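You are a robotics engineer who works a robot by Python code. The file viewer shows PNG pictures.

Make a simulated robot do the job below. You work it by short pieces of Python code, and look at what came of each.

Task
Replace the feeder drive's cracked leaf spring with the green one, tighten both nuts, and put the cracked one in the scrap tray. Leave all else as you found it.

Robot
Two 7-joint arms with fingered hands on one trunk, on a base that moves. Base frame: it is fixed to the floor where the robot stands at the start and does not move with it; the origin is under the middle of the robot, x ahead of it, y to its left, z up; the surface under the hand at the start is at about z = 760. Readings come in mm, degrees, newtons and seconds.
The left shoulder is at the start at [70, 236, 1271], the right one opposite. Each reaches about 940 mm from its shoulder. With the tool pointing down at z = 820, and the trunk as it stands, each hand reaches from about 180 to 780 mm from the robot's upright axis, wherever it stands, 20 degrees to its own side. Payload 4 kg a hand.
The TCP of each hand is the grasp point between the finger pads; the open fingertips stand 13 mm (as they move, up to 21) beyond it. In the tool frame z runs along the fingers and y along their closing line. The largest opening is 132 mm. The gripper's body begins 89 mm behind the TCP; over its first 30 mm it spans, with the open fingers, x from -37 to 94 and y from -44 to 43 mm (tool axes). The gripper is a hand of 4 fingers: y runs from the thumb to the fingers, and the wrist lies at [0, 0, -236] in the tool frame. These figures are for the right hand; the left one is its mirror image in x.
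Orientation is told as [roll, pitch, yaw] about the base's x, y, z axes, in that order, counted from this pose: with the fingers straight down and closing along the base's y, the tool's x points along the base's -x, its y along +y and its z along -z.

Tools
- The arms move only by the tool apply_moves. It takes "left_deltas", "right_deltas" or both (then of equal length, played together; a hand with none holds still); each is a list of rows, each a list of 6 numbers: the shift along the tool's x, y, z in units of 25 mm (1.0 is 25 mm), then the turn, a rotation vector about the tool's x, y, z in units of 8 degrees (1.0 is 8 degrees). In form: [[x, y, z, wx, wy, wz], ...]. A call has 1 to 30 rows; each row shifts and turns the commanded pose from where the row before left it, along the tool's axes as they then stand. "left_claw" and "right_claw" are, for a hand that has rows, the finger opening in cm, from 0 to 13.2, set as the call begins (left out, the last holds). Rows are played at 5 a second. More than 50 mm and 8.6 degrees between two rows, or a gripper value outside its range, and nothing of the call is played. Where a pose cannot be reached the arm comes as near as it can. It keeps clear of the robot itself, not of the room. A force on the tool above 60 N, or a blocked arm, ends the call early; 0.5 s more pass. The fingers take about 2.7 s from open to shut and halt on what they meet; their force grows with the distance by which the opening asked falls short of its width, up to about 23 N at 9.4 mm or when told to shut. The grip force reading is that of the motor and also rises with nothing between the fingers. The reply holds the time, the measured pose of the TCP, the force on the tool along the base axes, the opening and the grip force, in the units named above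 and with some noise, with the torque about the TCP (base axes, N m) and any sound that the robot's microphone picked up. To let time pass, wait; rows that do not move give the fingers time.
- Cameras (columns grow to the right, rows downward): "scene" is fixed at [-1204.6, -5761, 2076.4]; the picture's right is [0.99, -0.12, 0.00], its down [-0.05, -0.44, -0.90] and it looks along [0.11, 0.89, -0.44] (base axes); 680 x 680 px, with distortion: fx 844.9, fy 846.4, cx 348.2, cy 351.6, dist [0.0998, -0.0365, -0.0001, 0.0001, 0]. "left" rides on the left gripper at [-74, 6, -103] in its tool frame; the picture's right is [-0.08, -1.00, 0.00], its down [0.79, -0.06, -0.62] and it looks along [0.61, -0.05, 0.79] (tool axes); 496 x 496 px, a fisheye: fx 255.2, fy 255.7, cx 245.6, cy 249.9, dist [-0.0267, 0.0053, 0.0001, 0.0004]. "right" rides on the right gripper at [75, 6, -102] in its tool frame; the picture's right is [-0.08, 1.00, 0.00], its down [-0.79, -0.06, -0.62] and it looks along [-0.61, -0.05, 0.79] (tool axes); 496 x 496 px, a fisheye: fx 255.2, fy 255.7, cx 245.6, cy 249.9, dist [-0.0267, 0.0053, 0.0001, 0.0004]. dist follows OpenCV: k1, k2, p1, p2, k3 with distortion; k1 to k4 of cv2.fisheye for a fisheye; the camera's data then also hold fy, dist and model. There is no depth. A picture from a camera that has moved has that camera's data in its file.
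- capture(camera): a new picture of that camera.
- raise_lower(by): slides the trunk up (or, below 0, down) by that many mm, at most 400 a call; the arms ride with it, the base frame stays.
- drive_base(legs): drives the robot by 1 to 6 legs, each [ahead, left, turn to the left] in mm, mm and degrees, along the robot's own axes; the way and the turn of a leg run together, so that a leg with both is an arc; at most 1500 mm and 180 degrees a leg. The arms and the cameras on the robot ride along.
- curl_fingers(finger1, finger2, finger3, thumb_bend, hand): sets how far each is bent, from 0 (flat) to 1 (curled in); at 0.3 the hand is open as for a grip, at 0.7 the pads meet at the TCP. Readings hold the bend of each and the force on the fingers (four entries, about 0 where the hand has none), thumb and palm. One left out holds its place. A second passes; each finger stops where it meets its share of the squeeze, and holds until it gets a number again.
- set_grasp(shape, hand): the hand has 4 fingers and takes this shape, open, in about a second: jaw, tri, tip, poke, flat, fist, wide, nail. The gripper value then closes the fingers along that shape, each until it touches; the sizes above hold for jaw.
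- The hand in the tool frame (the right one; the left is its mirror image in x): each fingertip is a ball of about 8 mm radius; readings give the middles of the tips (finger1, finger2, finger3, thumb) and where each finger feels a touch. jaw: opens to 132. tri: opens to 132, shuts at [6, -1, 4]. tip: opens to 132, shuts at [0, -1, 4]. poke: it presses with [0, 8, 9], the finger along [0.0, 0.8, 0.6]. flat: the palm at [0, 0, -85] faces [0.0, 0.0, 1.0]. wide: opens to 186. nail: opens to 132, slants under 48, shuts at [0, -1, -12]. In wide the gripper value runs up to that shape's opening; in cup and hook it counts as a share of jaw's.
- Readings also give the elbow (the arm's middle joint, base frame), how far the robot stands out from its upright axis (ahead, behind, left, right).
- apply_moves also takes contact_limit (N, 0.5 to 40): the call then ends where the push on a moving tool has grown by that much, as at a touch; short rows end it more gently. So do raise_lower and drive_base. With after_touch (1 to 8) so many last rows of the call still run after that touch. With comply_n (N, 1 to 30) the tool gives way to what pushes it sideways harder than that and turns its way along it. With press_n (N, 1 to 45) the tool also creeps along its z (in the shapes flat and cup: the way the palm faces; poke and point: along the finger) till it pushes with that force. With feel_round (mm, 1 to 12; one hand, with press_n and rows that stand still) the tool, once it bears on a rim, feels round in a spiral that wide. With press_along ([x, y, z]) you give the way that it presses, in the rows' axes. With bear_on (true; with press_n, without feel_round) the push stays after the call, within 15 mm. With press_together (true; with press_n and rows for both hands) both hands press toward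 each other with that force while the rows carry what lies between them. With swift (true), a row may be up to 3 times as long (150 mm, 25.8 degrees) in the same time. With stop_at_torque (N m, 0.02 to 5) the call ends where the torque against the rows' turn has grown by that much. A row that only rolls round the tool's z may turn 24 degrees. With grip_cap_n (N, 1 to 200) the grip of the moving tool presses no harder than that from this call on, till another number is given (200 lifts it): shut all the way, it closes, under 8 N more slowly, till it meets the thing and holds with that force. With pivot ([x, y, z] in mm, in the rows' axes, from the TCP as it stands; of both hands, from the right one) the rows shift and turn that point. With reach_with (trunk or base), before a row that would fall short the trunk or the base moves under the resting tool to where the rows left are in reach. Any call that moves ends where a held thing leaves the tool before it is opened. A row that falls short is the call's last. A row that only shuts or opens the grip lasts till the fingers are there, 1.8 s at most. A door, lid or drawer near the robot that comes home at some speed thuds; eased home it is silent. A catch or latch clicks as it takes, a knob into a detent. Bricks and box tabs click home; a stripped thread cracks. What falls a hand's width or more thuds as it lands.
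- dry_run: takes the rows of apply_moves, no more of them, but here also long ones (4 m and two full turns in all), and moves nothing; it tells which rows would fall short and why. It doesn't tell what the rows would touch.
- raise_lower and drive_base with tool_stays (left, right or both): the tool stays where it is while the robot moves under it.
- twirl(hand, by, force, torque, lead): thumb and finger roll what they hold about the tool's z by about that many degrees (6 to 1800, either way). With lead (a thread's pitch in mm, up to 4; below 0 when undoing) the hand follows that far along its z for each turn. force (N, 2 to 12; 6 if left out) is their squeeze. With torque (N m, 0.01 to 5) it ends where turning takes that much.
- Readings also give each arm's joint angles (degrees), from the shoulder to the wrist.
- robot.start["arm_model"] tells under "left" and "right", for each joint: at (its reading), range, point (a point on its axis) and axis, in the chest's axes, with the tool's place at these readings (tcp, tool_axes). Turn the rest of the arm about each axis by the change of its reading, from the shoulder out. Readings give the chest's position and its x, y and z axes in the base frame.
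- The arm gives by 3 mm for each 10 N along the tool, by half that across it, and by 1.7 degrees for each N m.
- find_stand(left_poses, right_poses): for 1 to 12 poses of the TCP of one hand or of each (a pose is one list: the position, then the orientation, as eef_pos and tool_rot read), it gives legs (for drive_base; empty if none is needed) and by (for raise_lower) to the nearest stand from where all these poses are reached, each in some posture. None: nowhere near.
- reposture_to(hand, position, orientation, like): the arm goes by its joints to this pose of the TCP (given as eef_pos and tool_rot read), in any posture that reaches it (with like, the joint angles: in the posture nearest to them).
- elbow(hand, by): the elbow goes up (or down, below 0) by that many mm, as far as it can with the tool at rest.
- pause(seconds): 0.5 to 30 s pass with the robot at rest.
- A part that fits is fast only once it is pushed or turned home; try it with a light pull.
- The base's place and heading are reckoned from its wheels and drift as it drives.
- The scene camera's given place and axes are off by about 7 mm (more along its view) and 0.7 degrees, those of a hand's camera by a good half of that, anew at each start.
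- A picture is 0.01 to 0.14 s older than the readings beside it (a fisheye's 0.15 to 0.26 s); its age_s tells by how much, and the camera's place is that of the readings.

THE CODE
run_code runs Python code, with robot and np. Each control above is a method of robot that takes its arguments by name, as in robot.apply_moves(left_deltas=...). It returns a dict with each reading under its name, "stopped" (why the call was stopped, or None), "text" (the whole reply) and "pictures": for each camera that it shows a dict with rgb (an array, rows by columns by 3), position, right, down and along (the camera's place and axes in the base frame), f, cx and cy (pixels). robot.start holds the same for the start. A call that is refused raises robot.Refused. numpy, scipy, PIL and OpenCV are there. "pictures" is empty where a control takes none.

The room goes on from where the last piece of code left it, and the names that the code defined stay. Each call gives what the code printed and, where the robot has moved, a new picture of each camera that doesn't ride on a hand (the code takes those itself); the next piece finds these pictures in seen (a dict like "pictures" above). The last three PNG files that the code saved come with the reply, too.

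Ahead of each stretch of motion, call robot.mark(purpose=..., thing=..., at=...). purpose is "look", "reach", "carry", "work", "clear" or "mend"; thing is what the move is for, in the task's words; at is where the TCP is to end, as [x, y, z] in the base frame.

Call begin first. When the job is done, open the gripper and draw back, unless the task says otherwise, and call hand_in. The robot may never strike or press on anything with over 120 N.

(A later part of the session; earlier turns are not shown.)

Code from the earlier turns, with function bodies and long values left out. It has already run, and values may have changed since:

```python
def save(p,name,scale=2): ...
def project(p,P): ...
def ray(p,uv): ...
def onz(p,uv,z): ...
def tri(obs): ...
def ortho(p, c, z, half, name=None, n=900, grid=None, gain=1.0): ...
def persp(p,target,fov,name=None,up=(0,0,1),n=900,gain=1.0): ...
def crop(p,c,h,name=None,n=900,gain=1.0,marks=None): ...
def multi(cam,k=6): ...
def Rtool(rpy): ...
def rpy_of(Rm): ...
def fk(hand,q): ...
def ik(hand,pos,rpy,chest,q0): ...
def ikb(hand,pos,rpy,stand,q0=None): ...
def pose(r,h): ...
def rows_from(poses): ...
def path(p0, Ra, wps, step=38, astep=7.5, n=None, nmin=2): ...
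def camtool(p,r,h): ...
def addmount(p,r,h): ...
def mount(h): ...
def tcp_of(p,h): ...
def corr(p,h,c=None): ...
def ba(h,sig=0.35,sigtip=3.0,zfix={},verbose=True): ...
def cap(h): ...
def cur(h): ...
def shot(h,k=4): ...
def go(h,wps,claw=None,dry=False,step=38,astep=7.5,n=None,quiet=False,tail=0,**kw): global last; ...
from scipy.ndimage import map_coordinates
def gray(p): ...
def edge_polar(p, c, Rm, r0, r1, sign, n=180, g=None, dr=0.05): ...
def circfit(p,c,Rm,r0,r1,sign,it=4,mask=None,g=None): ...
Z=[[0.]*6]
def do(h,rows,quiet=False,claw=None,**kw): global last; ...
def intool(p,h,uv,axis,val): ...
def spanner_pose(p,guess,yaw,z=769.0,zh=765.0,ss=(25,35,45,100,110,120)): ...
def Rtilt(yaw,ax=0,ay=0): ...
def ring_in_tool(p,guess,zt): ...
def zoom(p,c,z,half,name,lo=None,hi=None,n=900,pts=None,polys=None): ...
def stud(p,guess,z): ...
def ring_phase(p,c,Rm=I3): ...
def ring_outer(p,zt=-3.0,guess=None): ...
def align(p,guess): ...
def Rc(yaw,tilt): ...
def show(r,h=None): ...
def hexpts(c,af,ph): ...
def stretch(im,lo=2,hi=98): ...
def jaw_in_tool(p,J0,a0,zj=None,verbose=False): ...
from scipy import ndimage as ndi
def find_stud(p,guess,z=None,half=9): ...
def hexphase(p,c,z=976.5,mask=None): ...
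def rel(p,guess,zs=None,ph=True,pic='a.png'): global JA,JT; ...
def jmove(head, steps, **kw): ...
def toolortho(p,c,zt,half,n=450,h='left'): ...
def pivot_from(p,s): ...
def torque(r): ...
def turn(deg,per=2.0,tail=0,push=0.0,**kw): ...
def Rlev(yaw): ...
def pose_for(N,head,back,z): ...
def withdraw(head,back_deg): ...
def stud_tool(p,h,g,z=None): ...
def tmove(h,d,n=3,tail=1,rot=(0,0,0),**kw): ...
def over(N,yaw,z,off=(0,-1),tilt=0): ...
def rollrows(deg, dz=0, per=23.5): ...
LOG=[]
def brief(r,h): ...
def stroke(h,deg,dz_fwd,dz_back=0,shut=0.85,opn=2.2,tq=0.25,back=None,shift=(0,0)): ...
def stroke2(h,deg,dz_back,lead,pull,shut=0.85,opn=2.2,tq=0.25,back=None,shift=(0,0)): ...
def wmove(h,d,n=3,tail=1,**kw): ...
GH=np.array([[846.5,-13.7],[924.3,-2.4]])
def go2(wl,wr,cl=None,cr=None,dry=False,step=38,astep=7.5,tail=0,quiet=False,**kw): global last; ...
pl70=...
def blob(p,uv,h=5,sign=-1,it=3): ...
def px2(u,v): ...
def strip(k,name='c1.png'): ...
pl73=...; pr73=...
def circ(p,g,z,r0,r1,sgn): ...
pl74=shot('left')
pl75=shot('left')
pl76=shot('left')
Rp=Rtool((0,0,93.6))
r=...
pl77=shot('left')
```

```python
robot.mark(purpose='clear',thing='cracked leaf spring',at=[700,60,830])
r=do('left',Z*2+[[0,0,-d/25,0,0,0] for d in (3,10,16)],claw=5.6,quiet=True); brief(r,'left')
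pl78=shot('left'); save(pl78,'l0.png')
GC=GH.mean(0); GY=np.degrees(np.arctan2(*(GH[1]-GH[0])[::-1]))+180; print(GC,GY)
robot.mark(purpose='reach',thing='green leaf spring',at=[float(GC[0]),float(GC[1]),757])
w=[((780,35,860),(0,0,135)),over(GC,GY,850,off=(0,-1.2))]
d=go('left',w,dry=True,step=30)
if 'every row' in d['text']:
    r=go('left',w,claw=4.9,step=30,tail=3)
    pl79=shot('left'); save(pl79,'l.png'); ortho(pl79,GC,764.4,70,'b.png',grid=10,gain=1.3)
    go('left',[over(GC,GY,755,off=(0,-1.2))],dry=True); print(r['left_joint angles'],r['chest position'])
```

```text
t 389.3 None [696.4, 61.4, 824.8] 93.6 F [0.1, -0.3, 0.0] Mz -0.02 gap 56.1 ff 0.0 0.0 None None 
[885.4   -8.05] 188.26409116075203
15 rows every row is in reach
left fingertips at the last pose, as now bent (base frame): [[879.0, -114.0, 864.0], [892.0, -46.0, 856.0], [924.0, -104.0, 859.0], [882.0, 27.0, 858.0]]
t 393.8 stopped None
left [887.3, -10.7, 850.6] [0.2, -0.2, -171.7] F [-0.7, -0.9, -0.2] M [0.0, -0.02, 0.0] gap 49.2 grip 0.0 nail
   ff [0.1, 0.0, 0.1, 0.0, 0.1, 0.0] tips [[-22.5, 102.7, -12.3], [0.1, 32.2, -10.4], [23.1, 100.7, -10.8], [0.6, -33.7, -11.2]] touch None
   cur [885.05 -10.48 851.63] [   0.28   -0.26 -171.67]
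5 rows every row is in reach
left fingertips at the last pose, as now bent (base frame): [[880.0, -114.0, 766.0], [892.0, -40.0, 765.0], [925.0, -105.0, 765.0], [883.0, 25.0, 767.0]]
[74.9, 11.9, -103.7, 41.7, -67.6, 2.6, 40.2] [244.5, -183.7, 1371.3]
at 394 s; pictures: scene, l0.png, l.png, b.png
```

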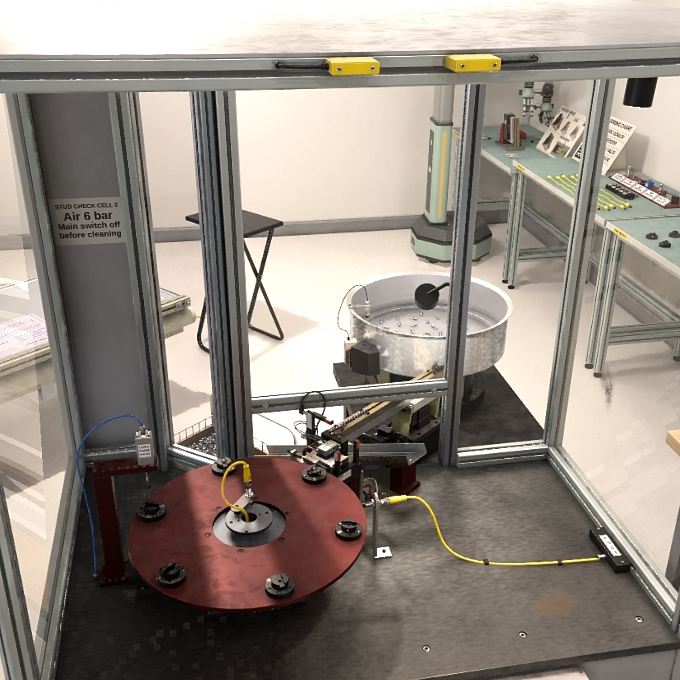

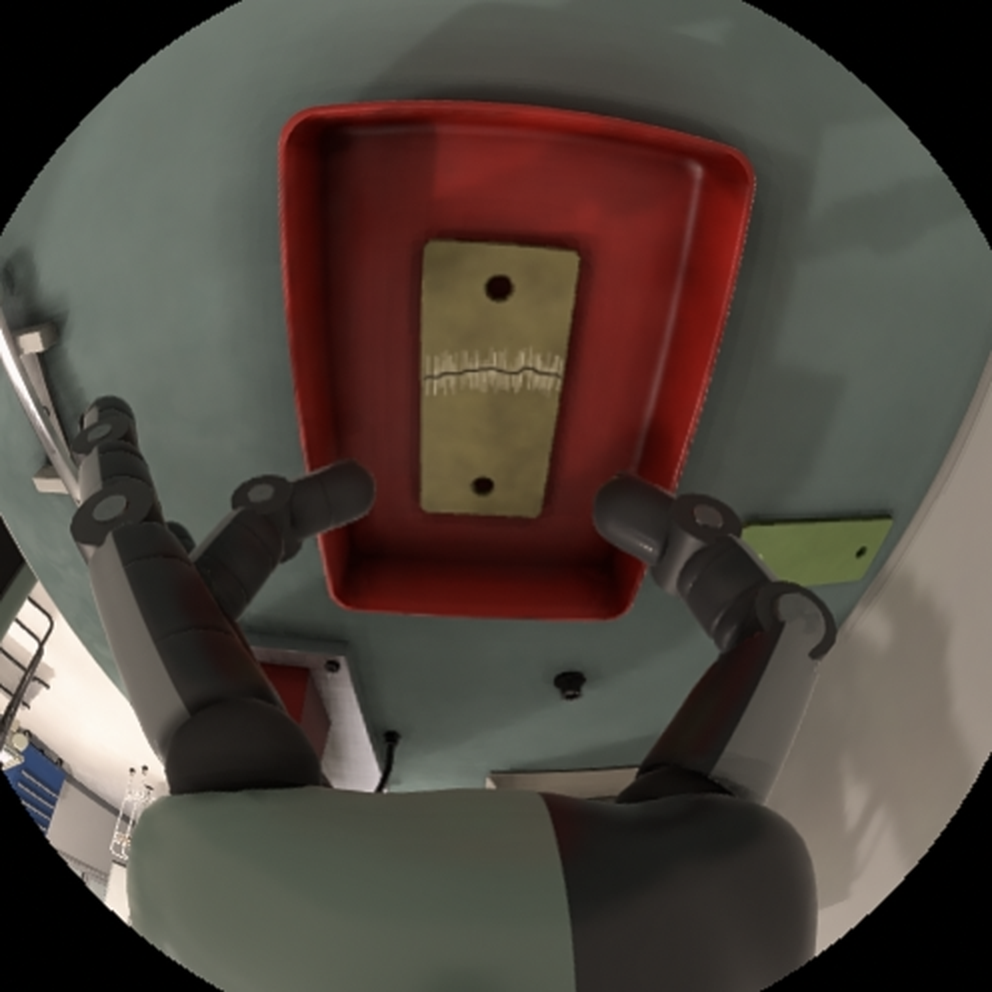

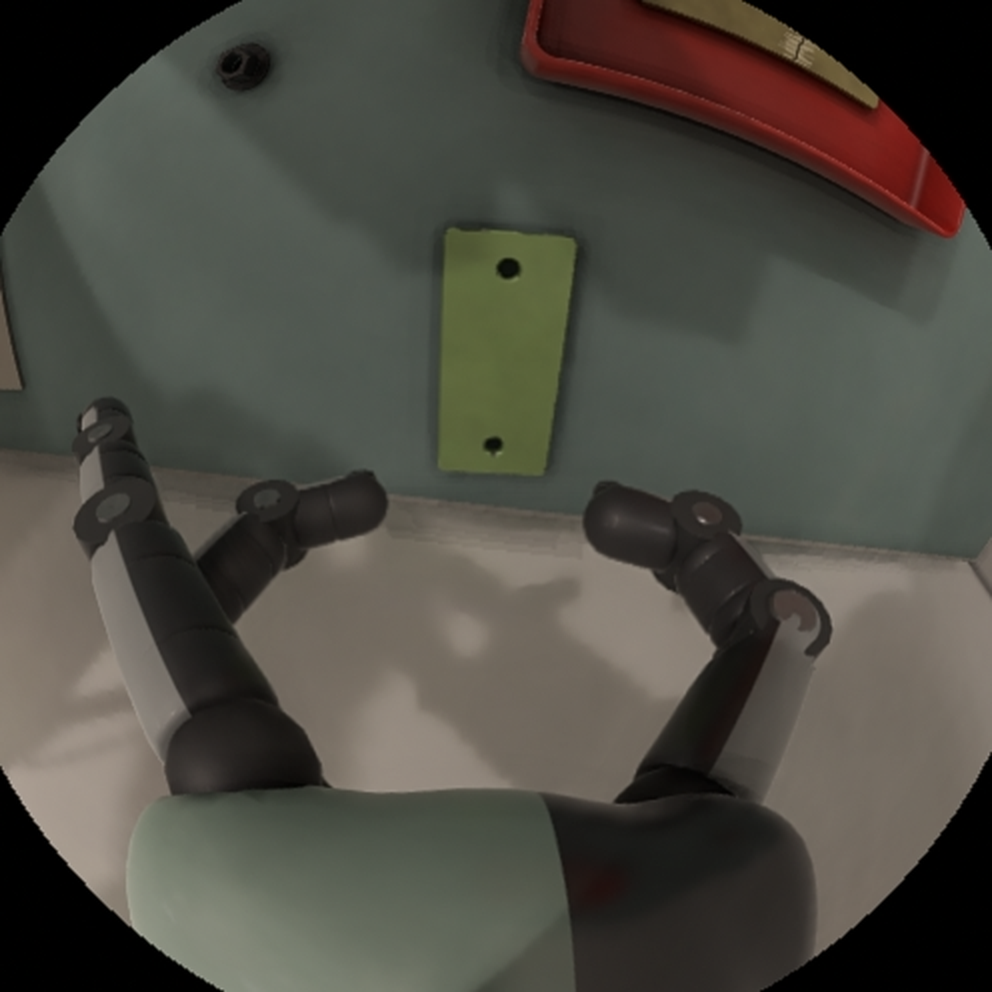

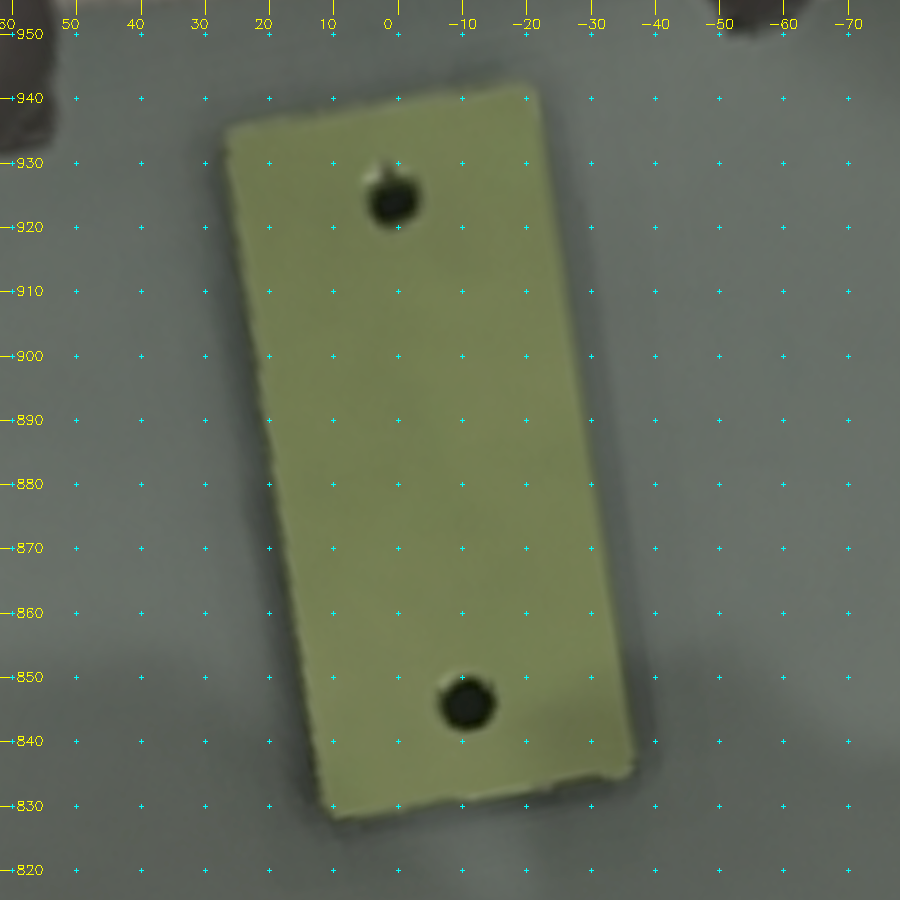

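```python
t,Rm=tcp_of(pl79,'left'); cs=Rm.T@(np.array([885.3,-5.0,764.4])-t); print(cs)
last=r=robot.raise_lower(by=-50); show(r)
t,Rm=cur('left'); 
# shift in the horizontal from the same-picture offset, level the tool, go to z=771
dxy=(Rtool((0,0,GY))@np.array([cs[0],cs[1]+0.8,0]))[:2]*0+ (np.array([885.3,-5.0])-tcp_of(pl79,'left')[0][:2])+ (Rtool((0,0,GY))@np.array([0,0.8,0]))[:2]
print(dxy)
r=go('left',[(np.r_[t[:2]+dxy,771],Rtilt(GY,-0.6))],n=4,tail=3)
pl80=shot('left'); save(pl80,'l.png'); ortho(pl80,GC,764.4,70,'b.png',grid=10,gain=1.3);
```

```text
[ 1.41 -5.82 87.19]
t 395.0 stopped None
left [887.0, -9.7, 802.5] [0.3, -0.2, -171.8] F [-1.0, -0.5, 0.0] M [0.0, 0.02, -0.02] gap 49.2 grip 0.0 nail
   ff [0.0, 0.0, 0.0, 0.0, 0.0, 0.1] tips [[-22.5, 102.7, -12.3], [0.1, 32.2, -10.4], [23.1, 100.7, -10.8], [0.6, -33.7, -11.2]] touch None
right [604.9, -440.3, 971.9] [0.0, 0.0, 170.3] F [-0.7, -0.1, -0.6] M [0.02, -0.02, -0.07] gap 11.9 grip 8.7 nail
   ff [0.0, 8.0, 0.0, 0.0, 7.8, 0.1] tips [[23.0, 78.6, 3.3], [-0.6, 14.8, -9.1], [-23.6, 77.6, 3.3], [0.4, -17.3, -12.8]] touch [None, [-0.9, 9.9, -1.2], None, [0.1, -11.3, -3.8]]
[0.34 4.69]
t 396.6 stopped None
left [887.6, -6.8, 770.2] [0.2, 0.1, -171.8] F [-0.1, -0.1, -0.6] M [0.01, 0.0, -0.01] gap 49.2 grip 0.1 nail
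   ff [0.0, 0.0, 0.0, 0.0, 0.0, 0.1] tips [[-22.5, 102.7, -12.3], [0.1, 32.2, -10.4], [23.1, 100.7, -10.8], [0.6, -33.7, -11.2]] touch None
   cur [887.11  -6.9  770.02] [   0.4     0.13 -171.67]
at 397 s; pictures: scene, l.png, b.png
```

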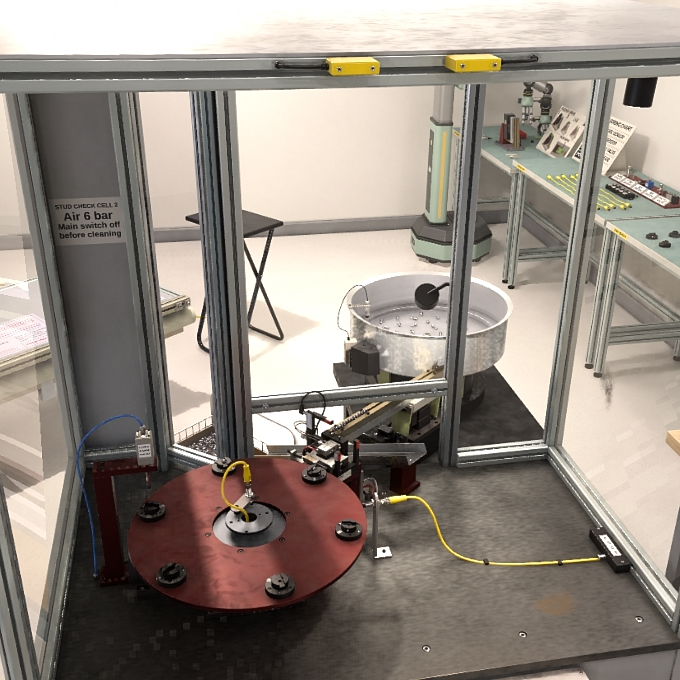

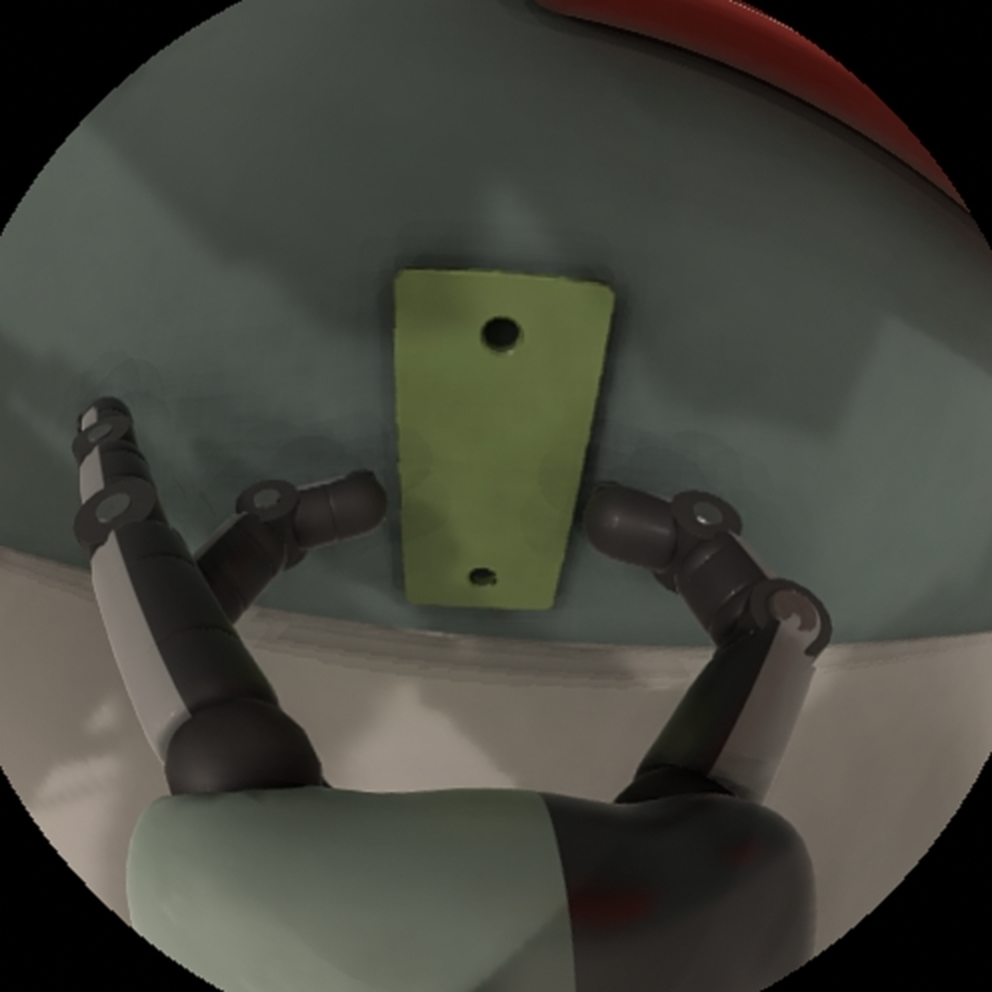

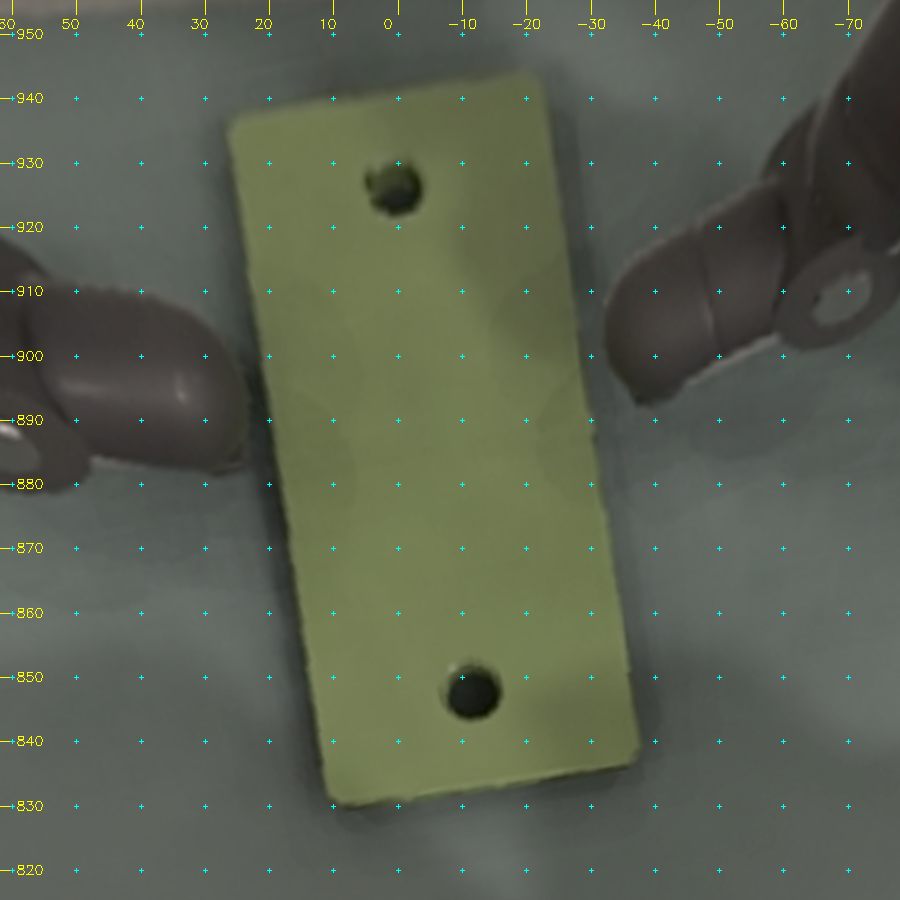

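```python
pr80=shot('right',2); LOG.append(('right',pr73,last)); LOG.append(('right',pr80,last))
r=tmove('left',(0.2,-0.5,10.6),n=3,tail=0,contact_limit=4,quiet=True); brief(r,'left')
r=do('left',Z*5,press_n=5,quiet=True); brief(r,'left'); print(r['left_fingertips'])
if r['left_eef_pos'][2]<760:
    r=do('left',Z*6,claw=0,press_n=7,grip_cap_n=9)
pl81=shot('left',2); crop(pl81,(245,235),90,'c2.png',gain=1.5); strip(3)
```

```text
t 398.5 None [887.3, -7.2, 759.8] -171.9 F [0.2, -0.6, 0.5] Mz 0.02 gap 49.2 ff 0.0 0.1 None None 
 t 399.6 None [887.6, -5.8, 756.7] -171.7 F [-0.2, -0.1, 4.9] Mz 0.01 gap 48.8 ff 2.9 2.7 [-1.4, 29.2, -1.3] [-1.5, -28.0, -3.6] 
[[-22.5, 102.7, -12.3], [-0.5, 32.1, -11.1], [23.1, 100.7, -10.8], [0.6, -33.7, -11.2]]
t 401.1 stopped None
left [887.6, -6.5, 756.1] [0.8, 0.3, -171.7] F [-1.0, -0.1, 8.1] M [-0.25, -0.03, 0.01] gap 42.0 grip 4.7 nail
   ff [1.8, 5.2, 0.9, 0.1, 6.9, 0.1] tips [[-22.8, 97.9, -7.8], [-0.3, 29.3, -10.8], [22.7, 97.6, -8.7], [0.3, -31.5, -11.8]] touch [[-22.6, 98.2, -1.1], [-0.5, 24.3, -7.2], [23.2, 98.1, -1.4], [0.6, -26.6, -7.7]]
   cur [887.6   -7.11 758.51] [   0.77    0.22 -171.73]
at 401 s; pictures: scene, c2.png, c1.png
```

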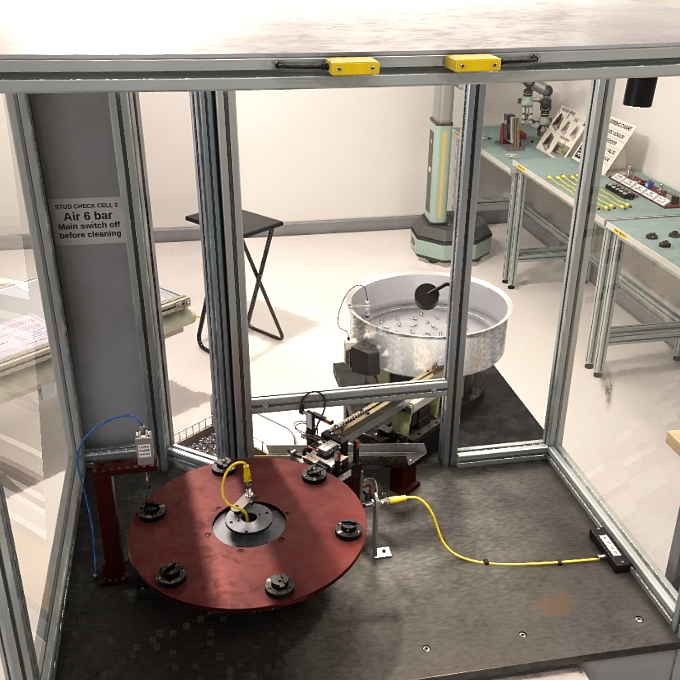

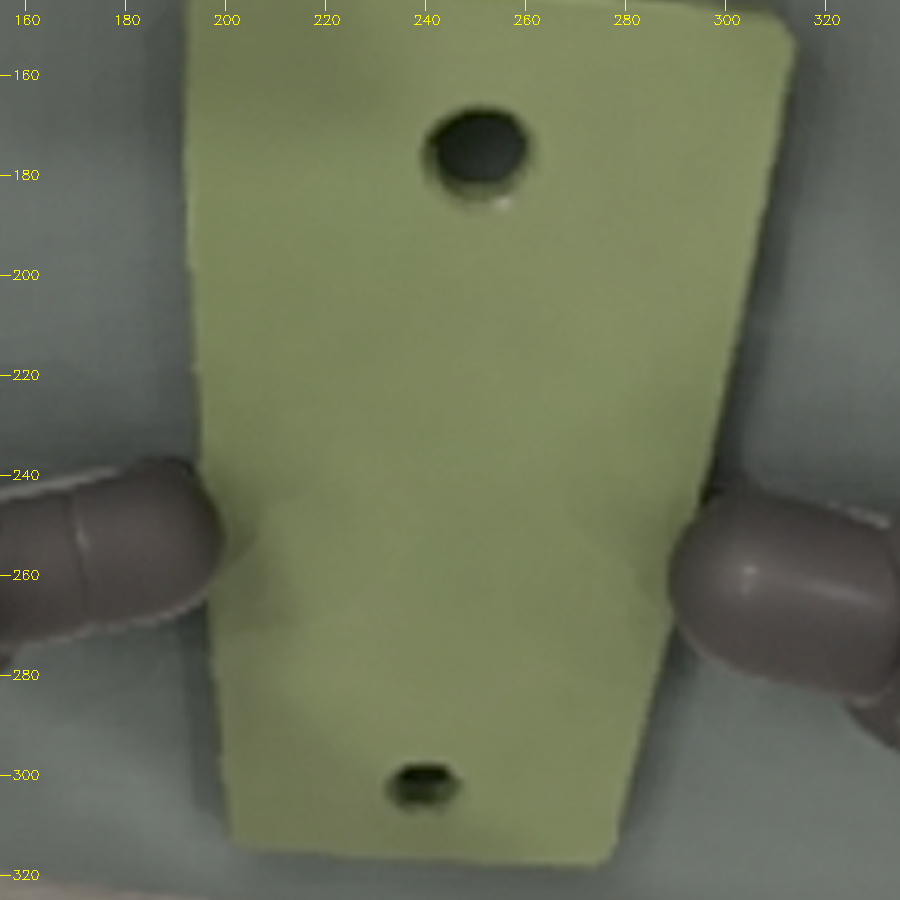

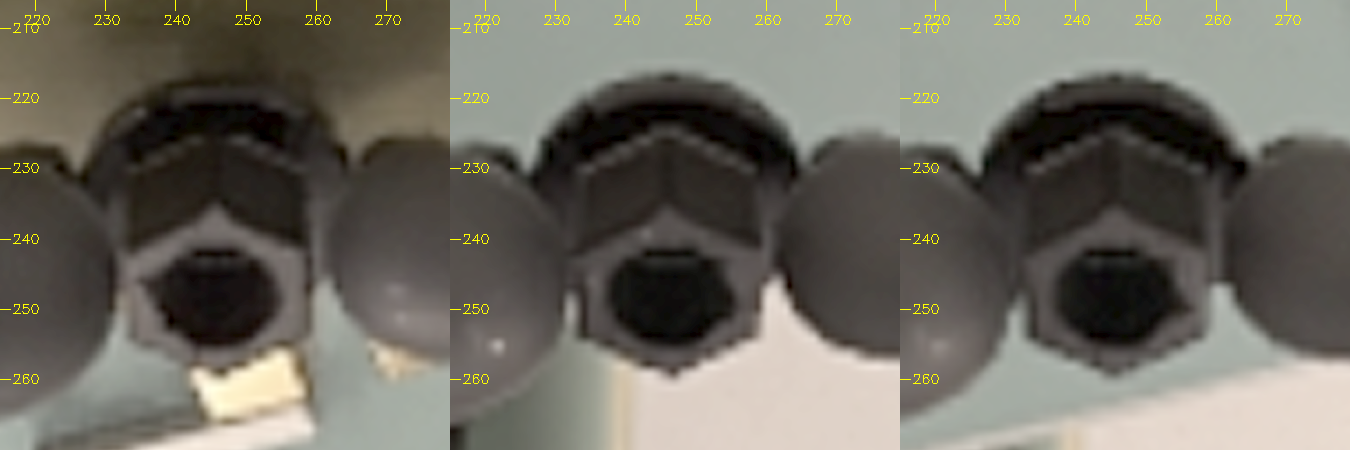

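```python
r=do('left',Z*3,press_n=7,quiet=True); brief(r,'left'); print(r['left_fingertips'],r['left_grip_force'])
robot.mark(purpose='carry',thing='green leaf spring',at=[587,-236,955])
r=do('left',[[0,0,-d/25,0,0,0] for d in (1,2,3,4,5,6,6)]+Z*2)
pl82=shot('left',2); save(pl82,'l.png')
```

```text
t 401.9 None [887.5, -6.7, 756.4] -171.7 F [-0.1, 0.0, 7.3] Mz -0.01 gap 41.8 ff 5.0 6.3 [0.2, 24.0, -6.9] [0.6, -26.1, -8.0] X
[[-22.5, 97.6, -7.6], [-0.3, 29.3, -10.8], [22.7, 97.6, -8.7], [-0.2, -33.2, -11.7]] 5.5
t 404.2 stopped None
left [887.0, -5.4, 782.1] [0.4, 0.1, -171.8] F [-0.7, 0.6, -0.1] M [-0.01, -0.02, 0.01] gap 39.8 grip 9.3 nail
   ff [0.0, 8.7, 0.1, 0.1, 8.4, 0.0] tips [[-22.4, 78.9, 3.4], [-0.7, 28.7, -9.5], [23.3, 78.5, 3.9], [0.5, -30.3, -11.9]] touch [None, [0.1, 24.1, -3.0], None, [1.1, -25.1, -3.9]]
   cur [887.34  -6.13 781.6 ] [   0.35    0.21 -171.65]
at 404 s; pictures: scene, l.png
```

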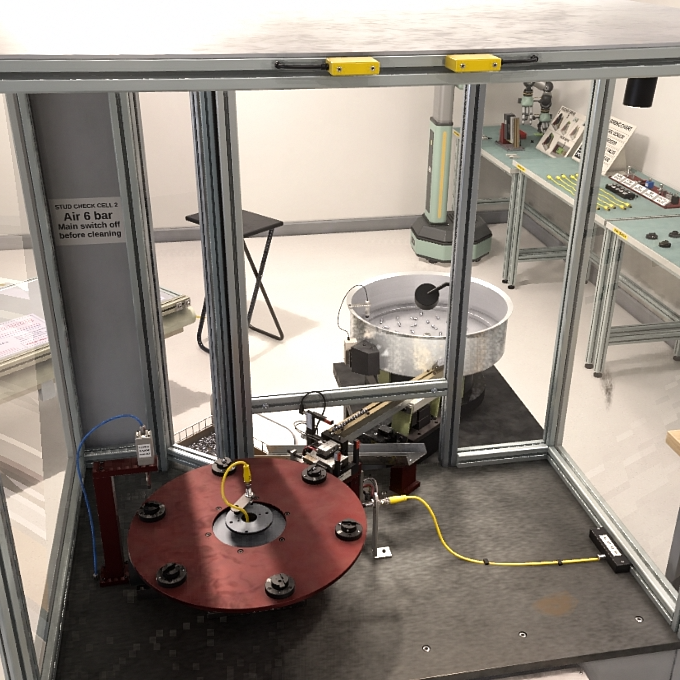

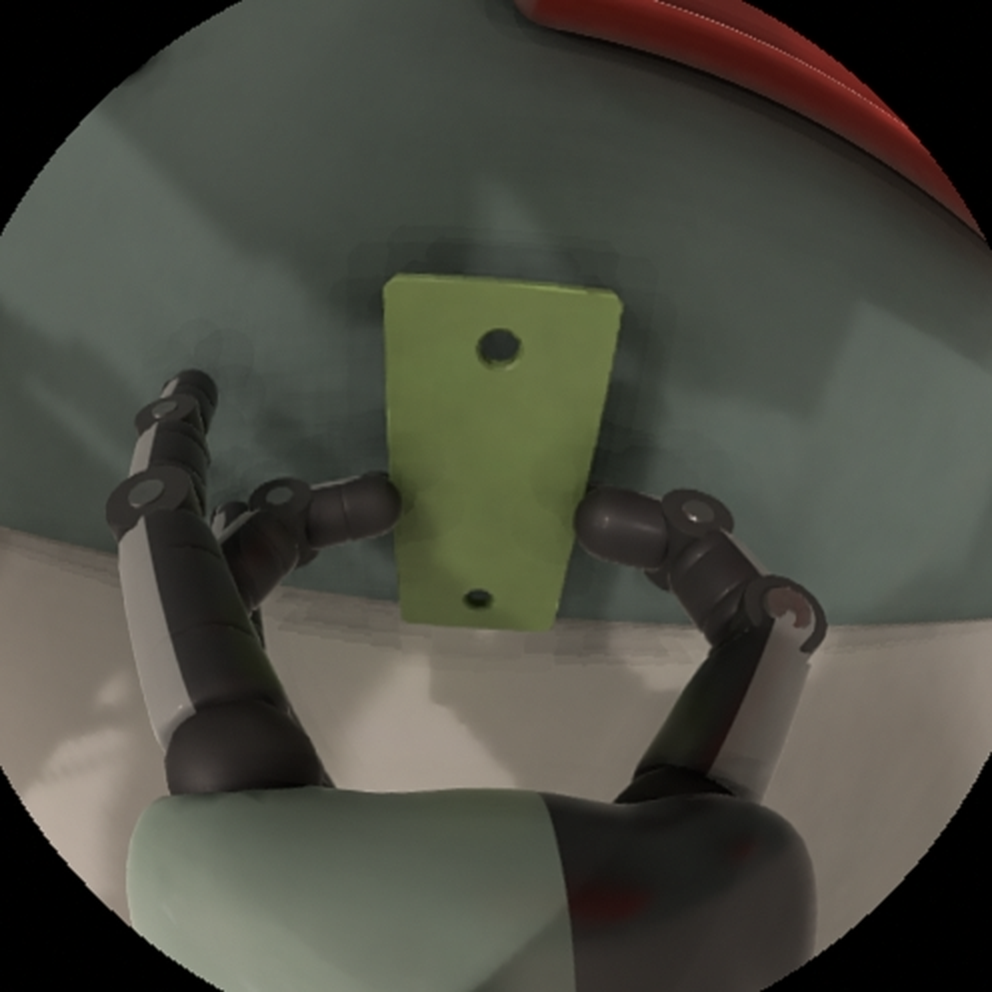

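```python
N1=np.array([584.3,-195.8]); N2=np.array([589.9,-275.5]); C=(N1+N2)/2; HD=np.degrees(np.arctan2(*(N1-N2)[::-1])); print(C,HD)
last=r=robot.raise_lower(by=50); brief(r,'left'); brief(r,'right')
if not r['stopped'] and r['left_finger forces'][1]>3:
    w=[((835,-60,900),(0,0,165)),((745,-150,990),(0,0,128)),((650,-215,1006),(0,0,102)),((595,-235,1003),(0,0,95)),over(C,HD,986,off=(0,-0.6))]
    d=go('left',w,dry=True,step=22,astep=5.5)
    if 'every row' in d['text']:
        r=go('left',w,step=22,astep=5.5,tail=3)
        pl83=shot('left'); save(pl83,'l.png'); pr83=shot('right'); crop(pr83,(75,250),45,'c1.png',gain=1.5)
```

```text
[ 587.1  -235.65] 94.01919580619162
 t 405.4 None [887.7, -5.2, 830.9] -171.6 F [0.1, 0.1, -0.2] Mz 0.0 gap 39.8 ff 8.7 8.5 [0.6, 25.4, -3.1] [0.7, -25.0, -3.5] 
 t 405.4 None [605.0, -441.8, 1020.9] 170.2 F [0.1, -1.0, -0.1] Mz 0.01 gap 12.3 ff 8.8 8.3 [-0.1, 9.6, -3.2] [-0.7, -11.7, -2.6] 
23 rows every row is in reach
left fingertips at the last pose, as now bent (base frame): [[506.0, -217.0, 983.0], [557.0, -237.0, 997.0], [510.0, -263.0, 983.0], [617.0, -232.0, 999.0]]
t 411.3 stopped None
left [586.4, -233.8, 988.7] [0.2, -0.2, 94.3] F [-0.3, -0.1, -0.3] M [-0.01, -0.03, 0.0] gap 39.6 grip 9.4 nail
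   ff [0.0, 8.2, 0.0, 0.0, 8.0, 0.1] tips [[-23.9, 78.4, 4.0], [-0.3, 28.4, -9.8], [23.3, 78.5, 3.9], [0.5, -30.3, -11.9]] touch [None, [-0.3, 24.7, -3.4], None, [0.4, -25.3, -3.2]]
   cur [ 586.45 -233.97  987.87] [ 0.3  -0.13 94.34]
at 411 s; pictures: scene, l.png, c1.png
```

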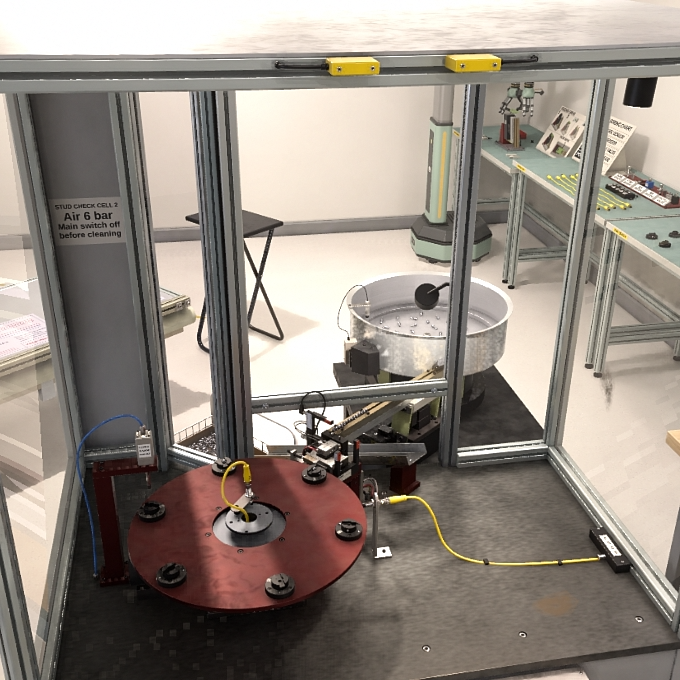

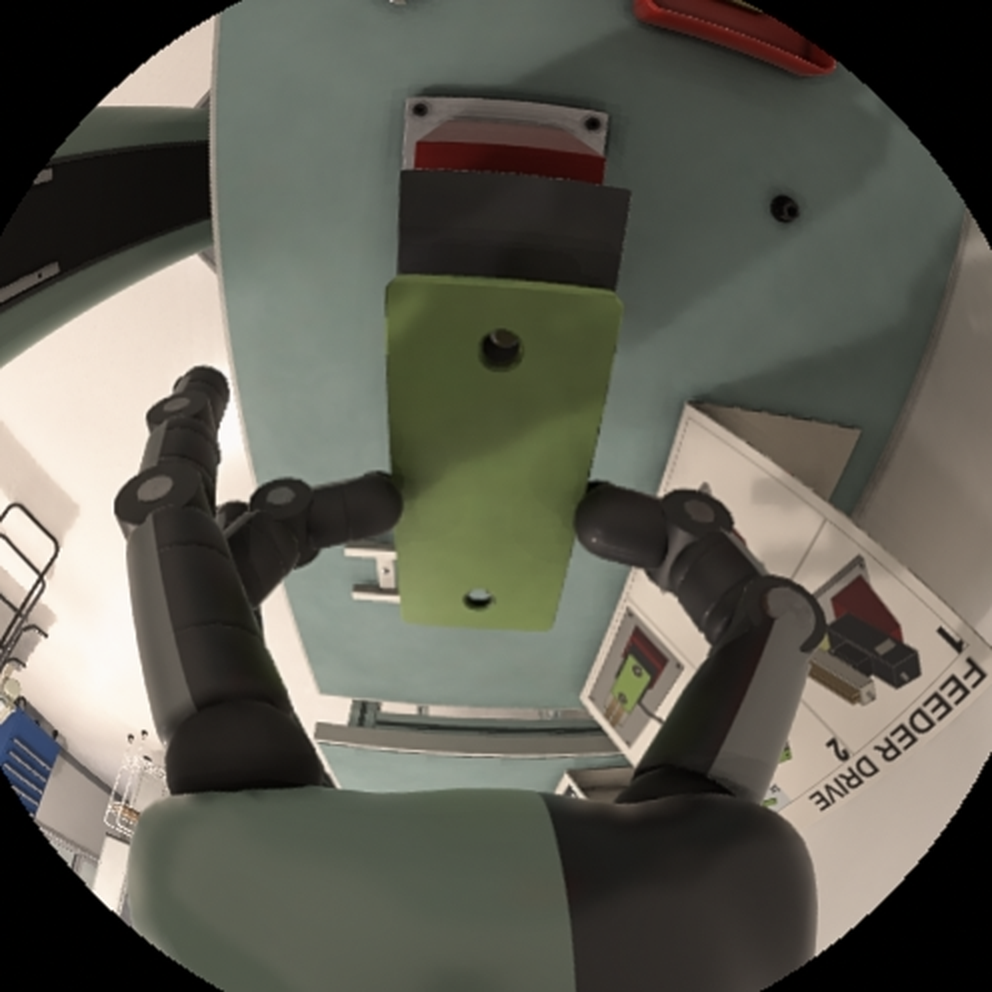

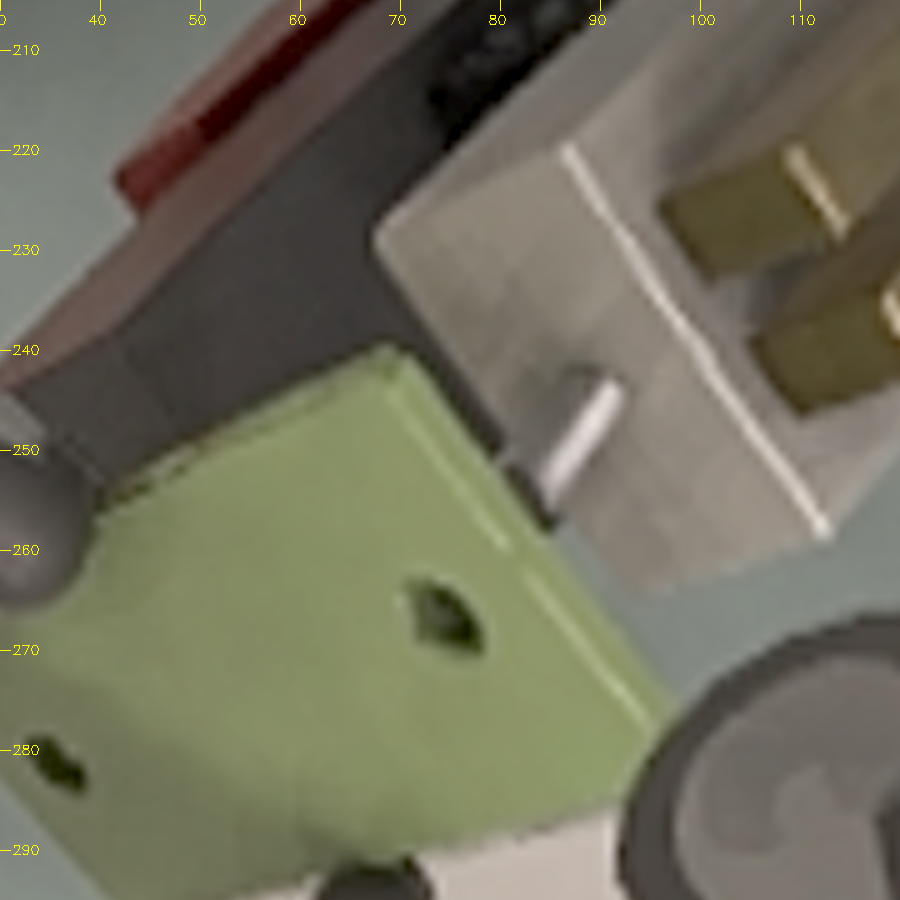

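```python
def edgepts(p,A,B,z,nrm,rng=3.0,n=15,chan=None,sign=0):
    img=p['rgb'].astype(float); g=img.mean(2) if chan is None else img@np.array(chan,float)
    s=np.arange(-rng,rng+1e-6,0.05); out=[]
    for f in np.linspace(0,1,n):
        q=np.array(A)+(np.array(B)-np.array(A))*f; P=np.c_[q[None]+s[:,None]*np.array(nrm)[None],np.full(len(s),z)]
        uv=project(p,P); v=ndi.gaussian_filter1d(map_coordinates(g,[uv[:,1],uv[:,0]],order=3),5,order=1)
        v=np.abs(v) if sign==0 else sign*v; v[:8]=v[-8:]=0; out.append(q+s[v.argmax()]*np.array(nrm))
    return np.array(out)
u=np.array([np.cos(np.radians(HD)),np.sin(np.radians(HD))]); v=np.array([-u[1],u[0]])  # u along N2->N1, v toward the robot
def blockpose(p):
    e=edgepts(p,N1+41*u-24*v,N1+41*u+24*v,959,u,4,25); a=np.median((e-N1)@u); sl=np.polyfit((e-N1)@v,(e-N1)@u,1)[0]
    l=edgepts(p,N1+27*u+28*v,N1+39*u+28*v,959,v,4,13); r_=edgepts(p,N1+27*u-28*v,N1+39*u-28*v,959,v,4,13)
    bl=np.median((l-N1)@v); br=np.median((r_-N1)@v); return a,(bl+br)/2,bl-br,-np.degrees(sl)
for n_,p in [('73',pl73),('74',pl74),('75',pl75),('76',pl76),('83',pl83)]: print(n_,np.round(blockpose(p),2),tcp_of(p,'left')[0],rpy_of(tcp_of(p,'left')[1]))
ortho(pl74,N1,975.2,12,'a.png',grid=2,gain=1.3); ortho(pl74,N2,975.2,12,'b.png',grid=2,gain=1.3); ortho(pl83,N1+30*u,959,45,'c1.png',grid=5,gain=1.6);
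```

```text
73 [40.2  -0.9  59.1   0.47] [ 586.22 -234.53  991.59] [ 0.18 -0.2  93.69]
74 [39.3  -1.5  58.5   0.37] [ 587.66 -234.52  950.85] [ 0.16 -0.32 93.69]
75 [39.4  -1.48 58.45 -0.03] [ 588.03 -234.51  950.85] [ 0.13 -0.32 93.7 ]
76 [38.35 -0.1  58.6   1.43] [ 586.96 -235.74  980.11] [ 0.28 -0.26 93.71]
83 [38.75 -1.73 58.85  0.43] [ 586.45 -233.96  987.88] [ 0.3  -0.13 94.33]
at 411 s; pictures: a.png, b.png, c1.png
```

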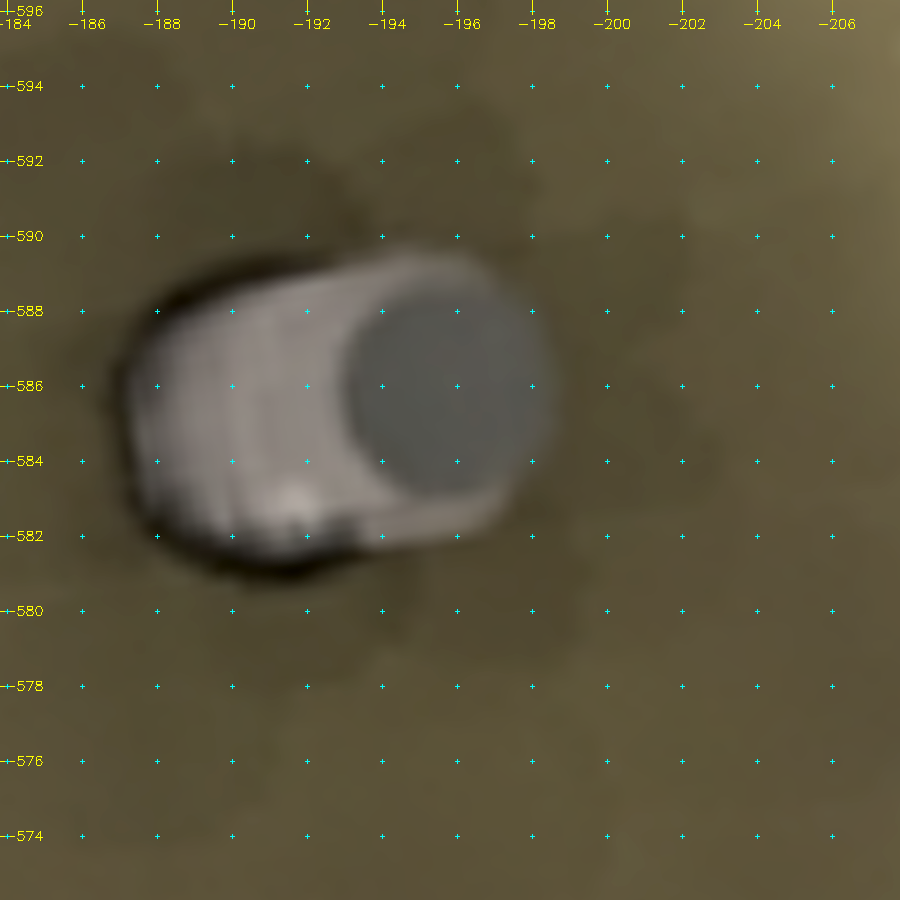

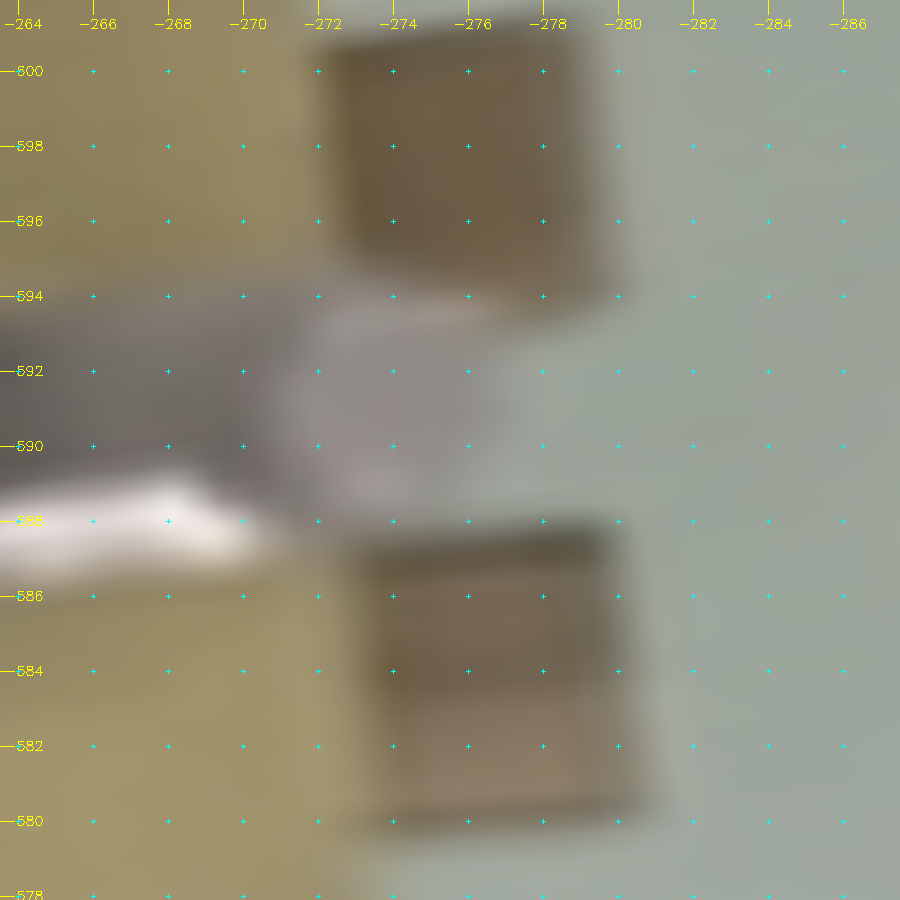

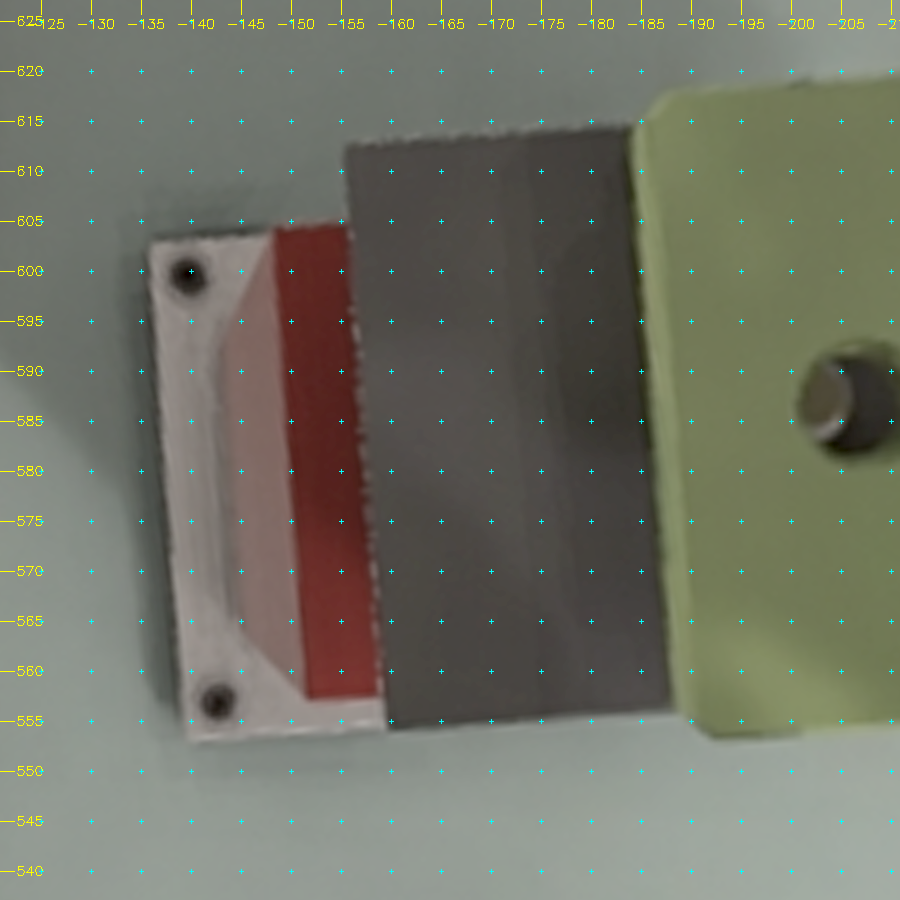

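```python
GR=[-0.3,1,-0.7]
def platefit(p,z,c0):
    out={}
    for nm,(a,b) in dict(near=(25,48),far=(-48,-22)).items():
        l=edgepts(p,c0+a*u+25*v,c0+b*u+25*v,z,v,4,15,chan=GR,sign=-1); r_=edgepts(p,c0+a*u-25*v,c0+b*u-25*v,z,-v,4,15,chan=GR,sign=-1)
        bl=np.median((l-c0)@v); br=np.median((r_-c0)@v); out[nm]=(round((bl+br)/2,2),round(bl-br,2))
    e=edgepts(p,c0-55*u-18*v,c0-55*u+18*v,z,-u,5,15,chan=GR,sign=-1); out['farend']=round(np.median((e-c0)@u),2)
    e=edgepts(p,c0+55*u-18*v,c0+55*u+18*v,z-4,u,5,15,chan=GR,sign=-1); out['nearend']=round(np.median((e-c0)@u),2)
    return out
print('cracked, seated',platefit(pl74,963,C)); 
for z in (992,993.5,995): print(z,platefit(pl83,z,C))
ortho(pl83,N1,993.5,10,'a.png',grid=2,gain=1.6); ortho(pl83,N2,993.5,10,'b.png',grid=2,gain=1.3); ortho(pl83,N1,975.2,10,'c1.png',grid=2,gain=1.8);
```

```text
cracked, seated {'near': (np.float64(-1.57), np.float64(49.65)), 'far': (np.float64(-1.32), np.float64(49.45)), 'farend': np.float64(-54.4), 'nearend': np.float64(54.1)}
992 {'near': (np.float64(-0.2), np.float64(49.0)), 'far': (np.float64(-0.3), np.float64(48.8)), 'farend': np.float64(-51.6), 'nearend': np.float64(56.15)}
993.5 {'near': (np.float64(-0.15), np.float64(48.3)), 'far': (np.float64(-0.18), np.float64(48.15)), 'farend': np.float64(-50.5), 'nearend': np.float64(56.5)}
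995 {'near': (np.float64(-0.02), np.float64(47.55)), 'far': (np.float64(-0.13), np.float64(47.35)), 'farend': np.float64(-51.85), 'nearend': np.float64(56.8)}
at 411 s; pictures: a.png, b.png, c1.png
```

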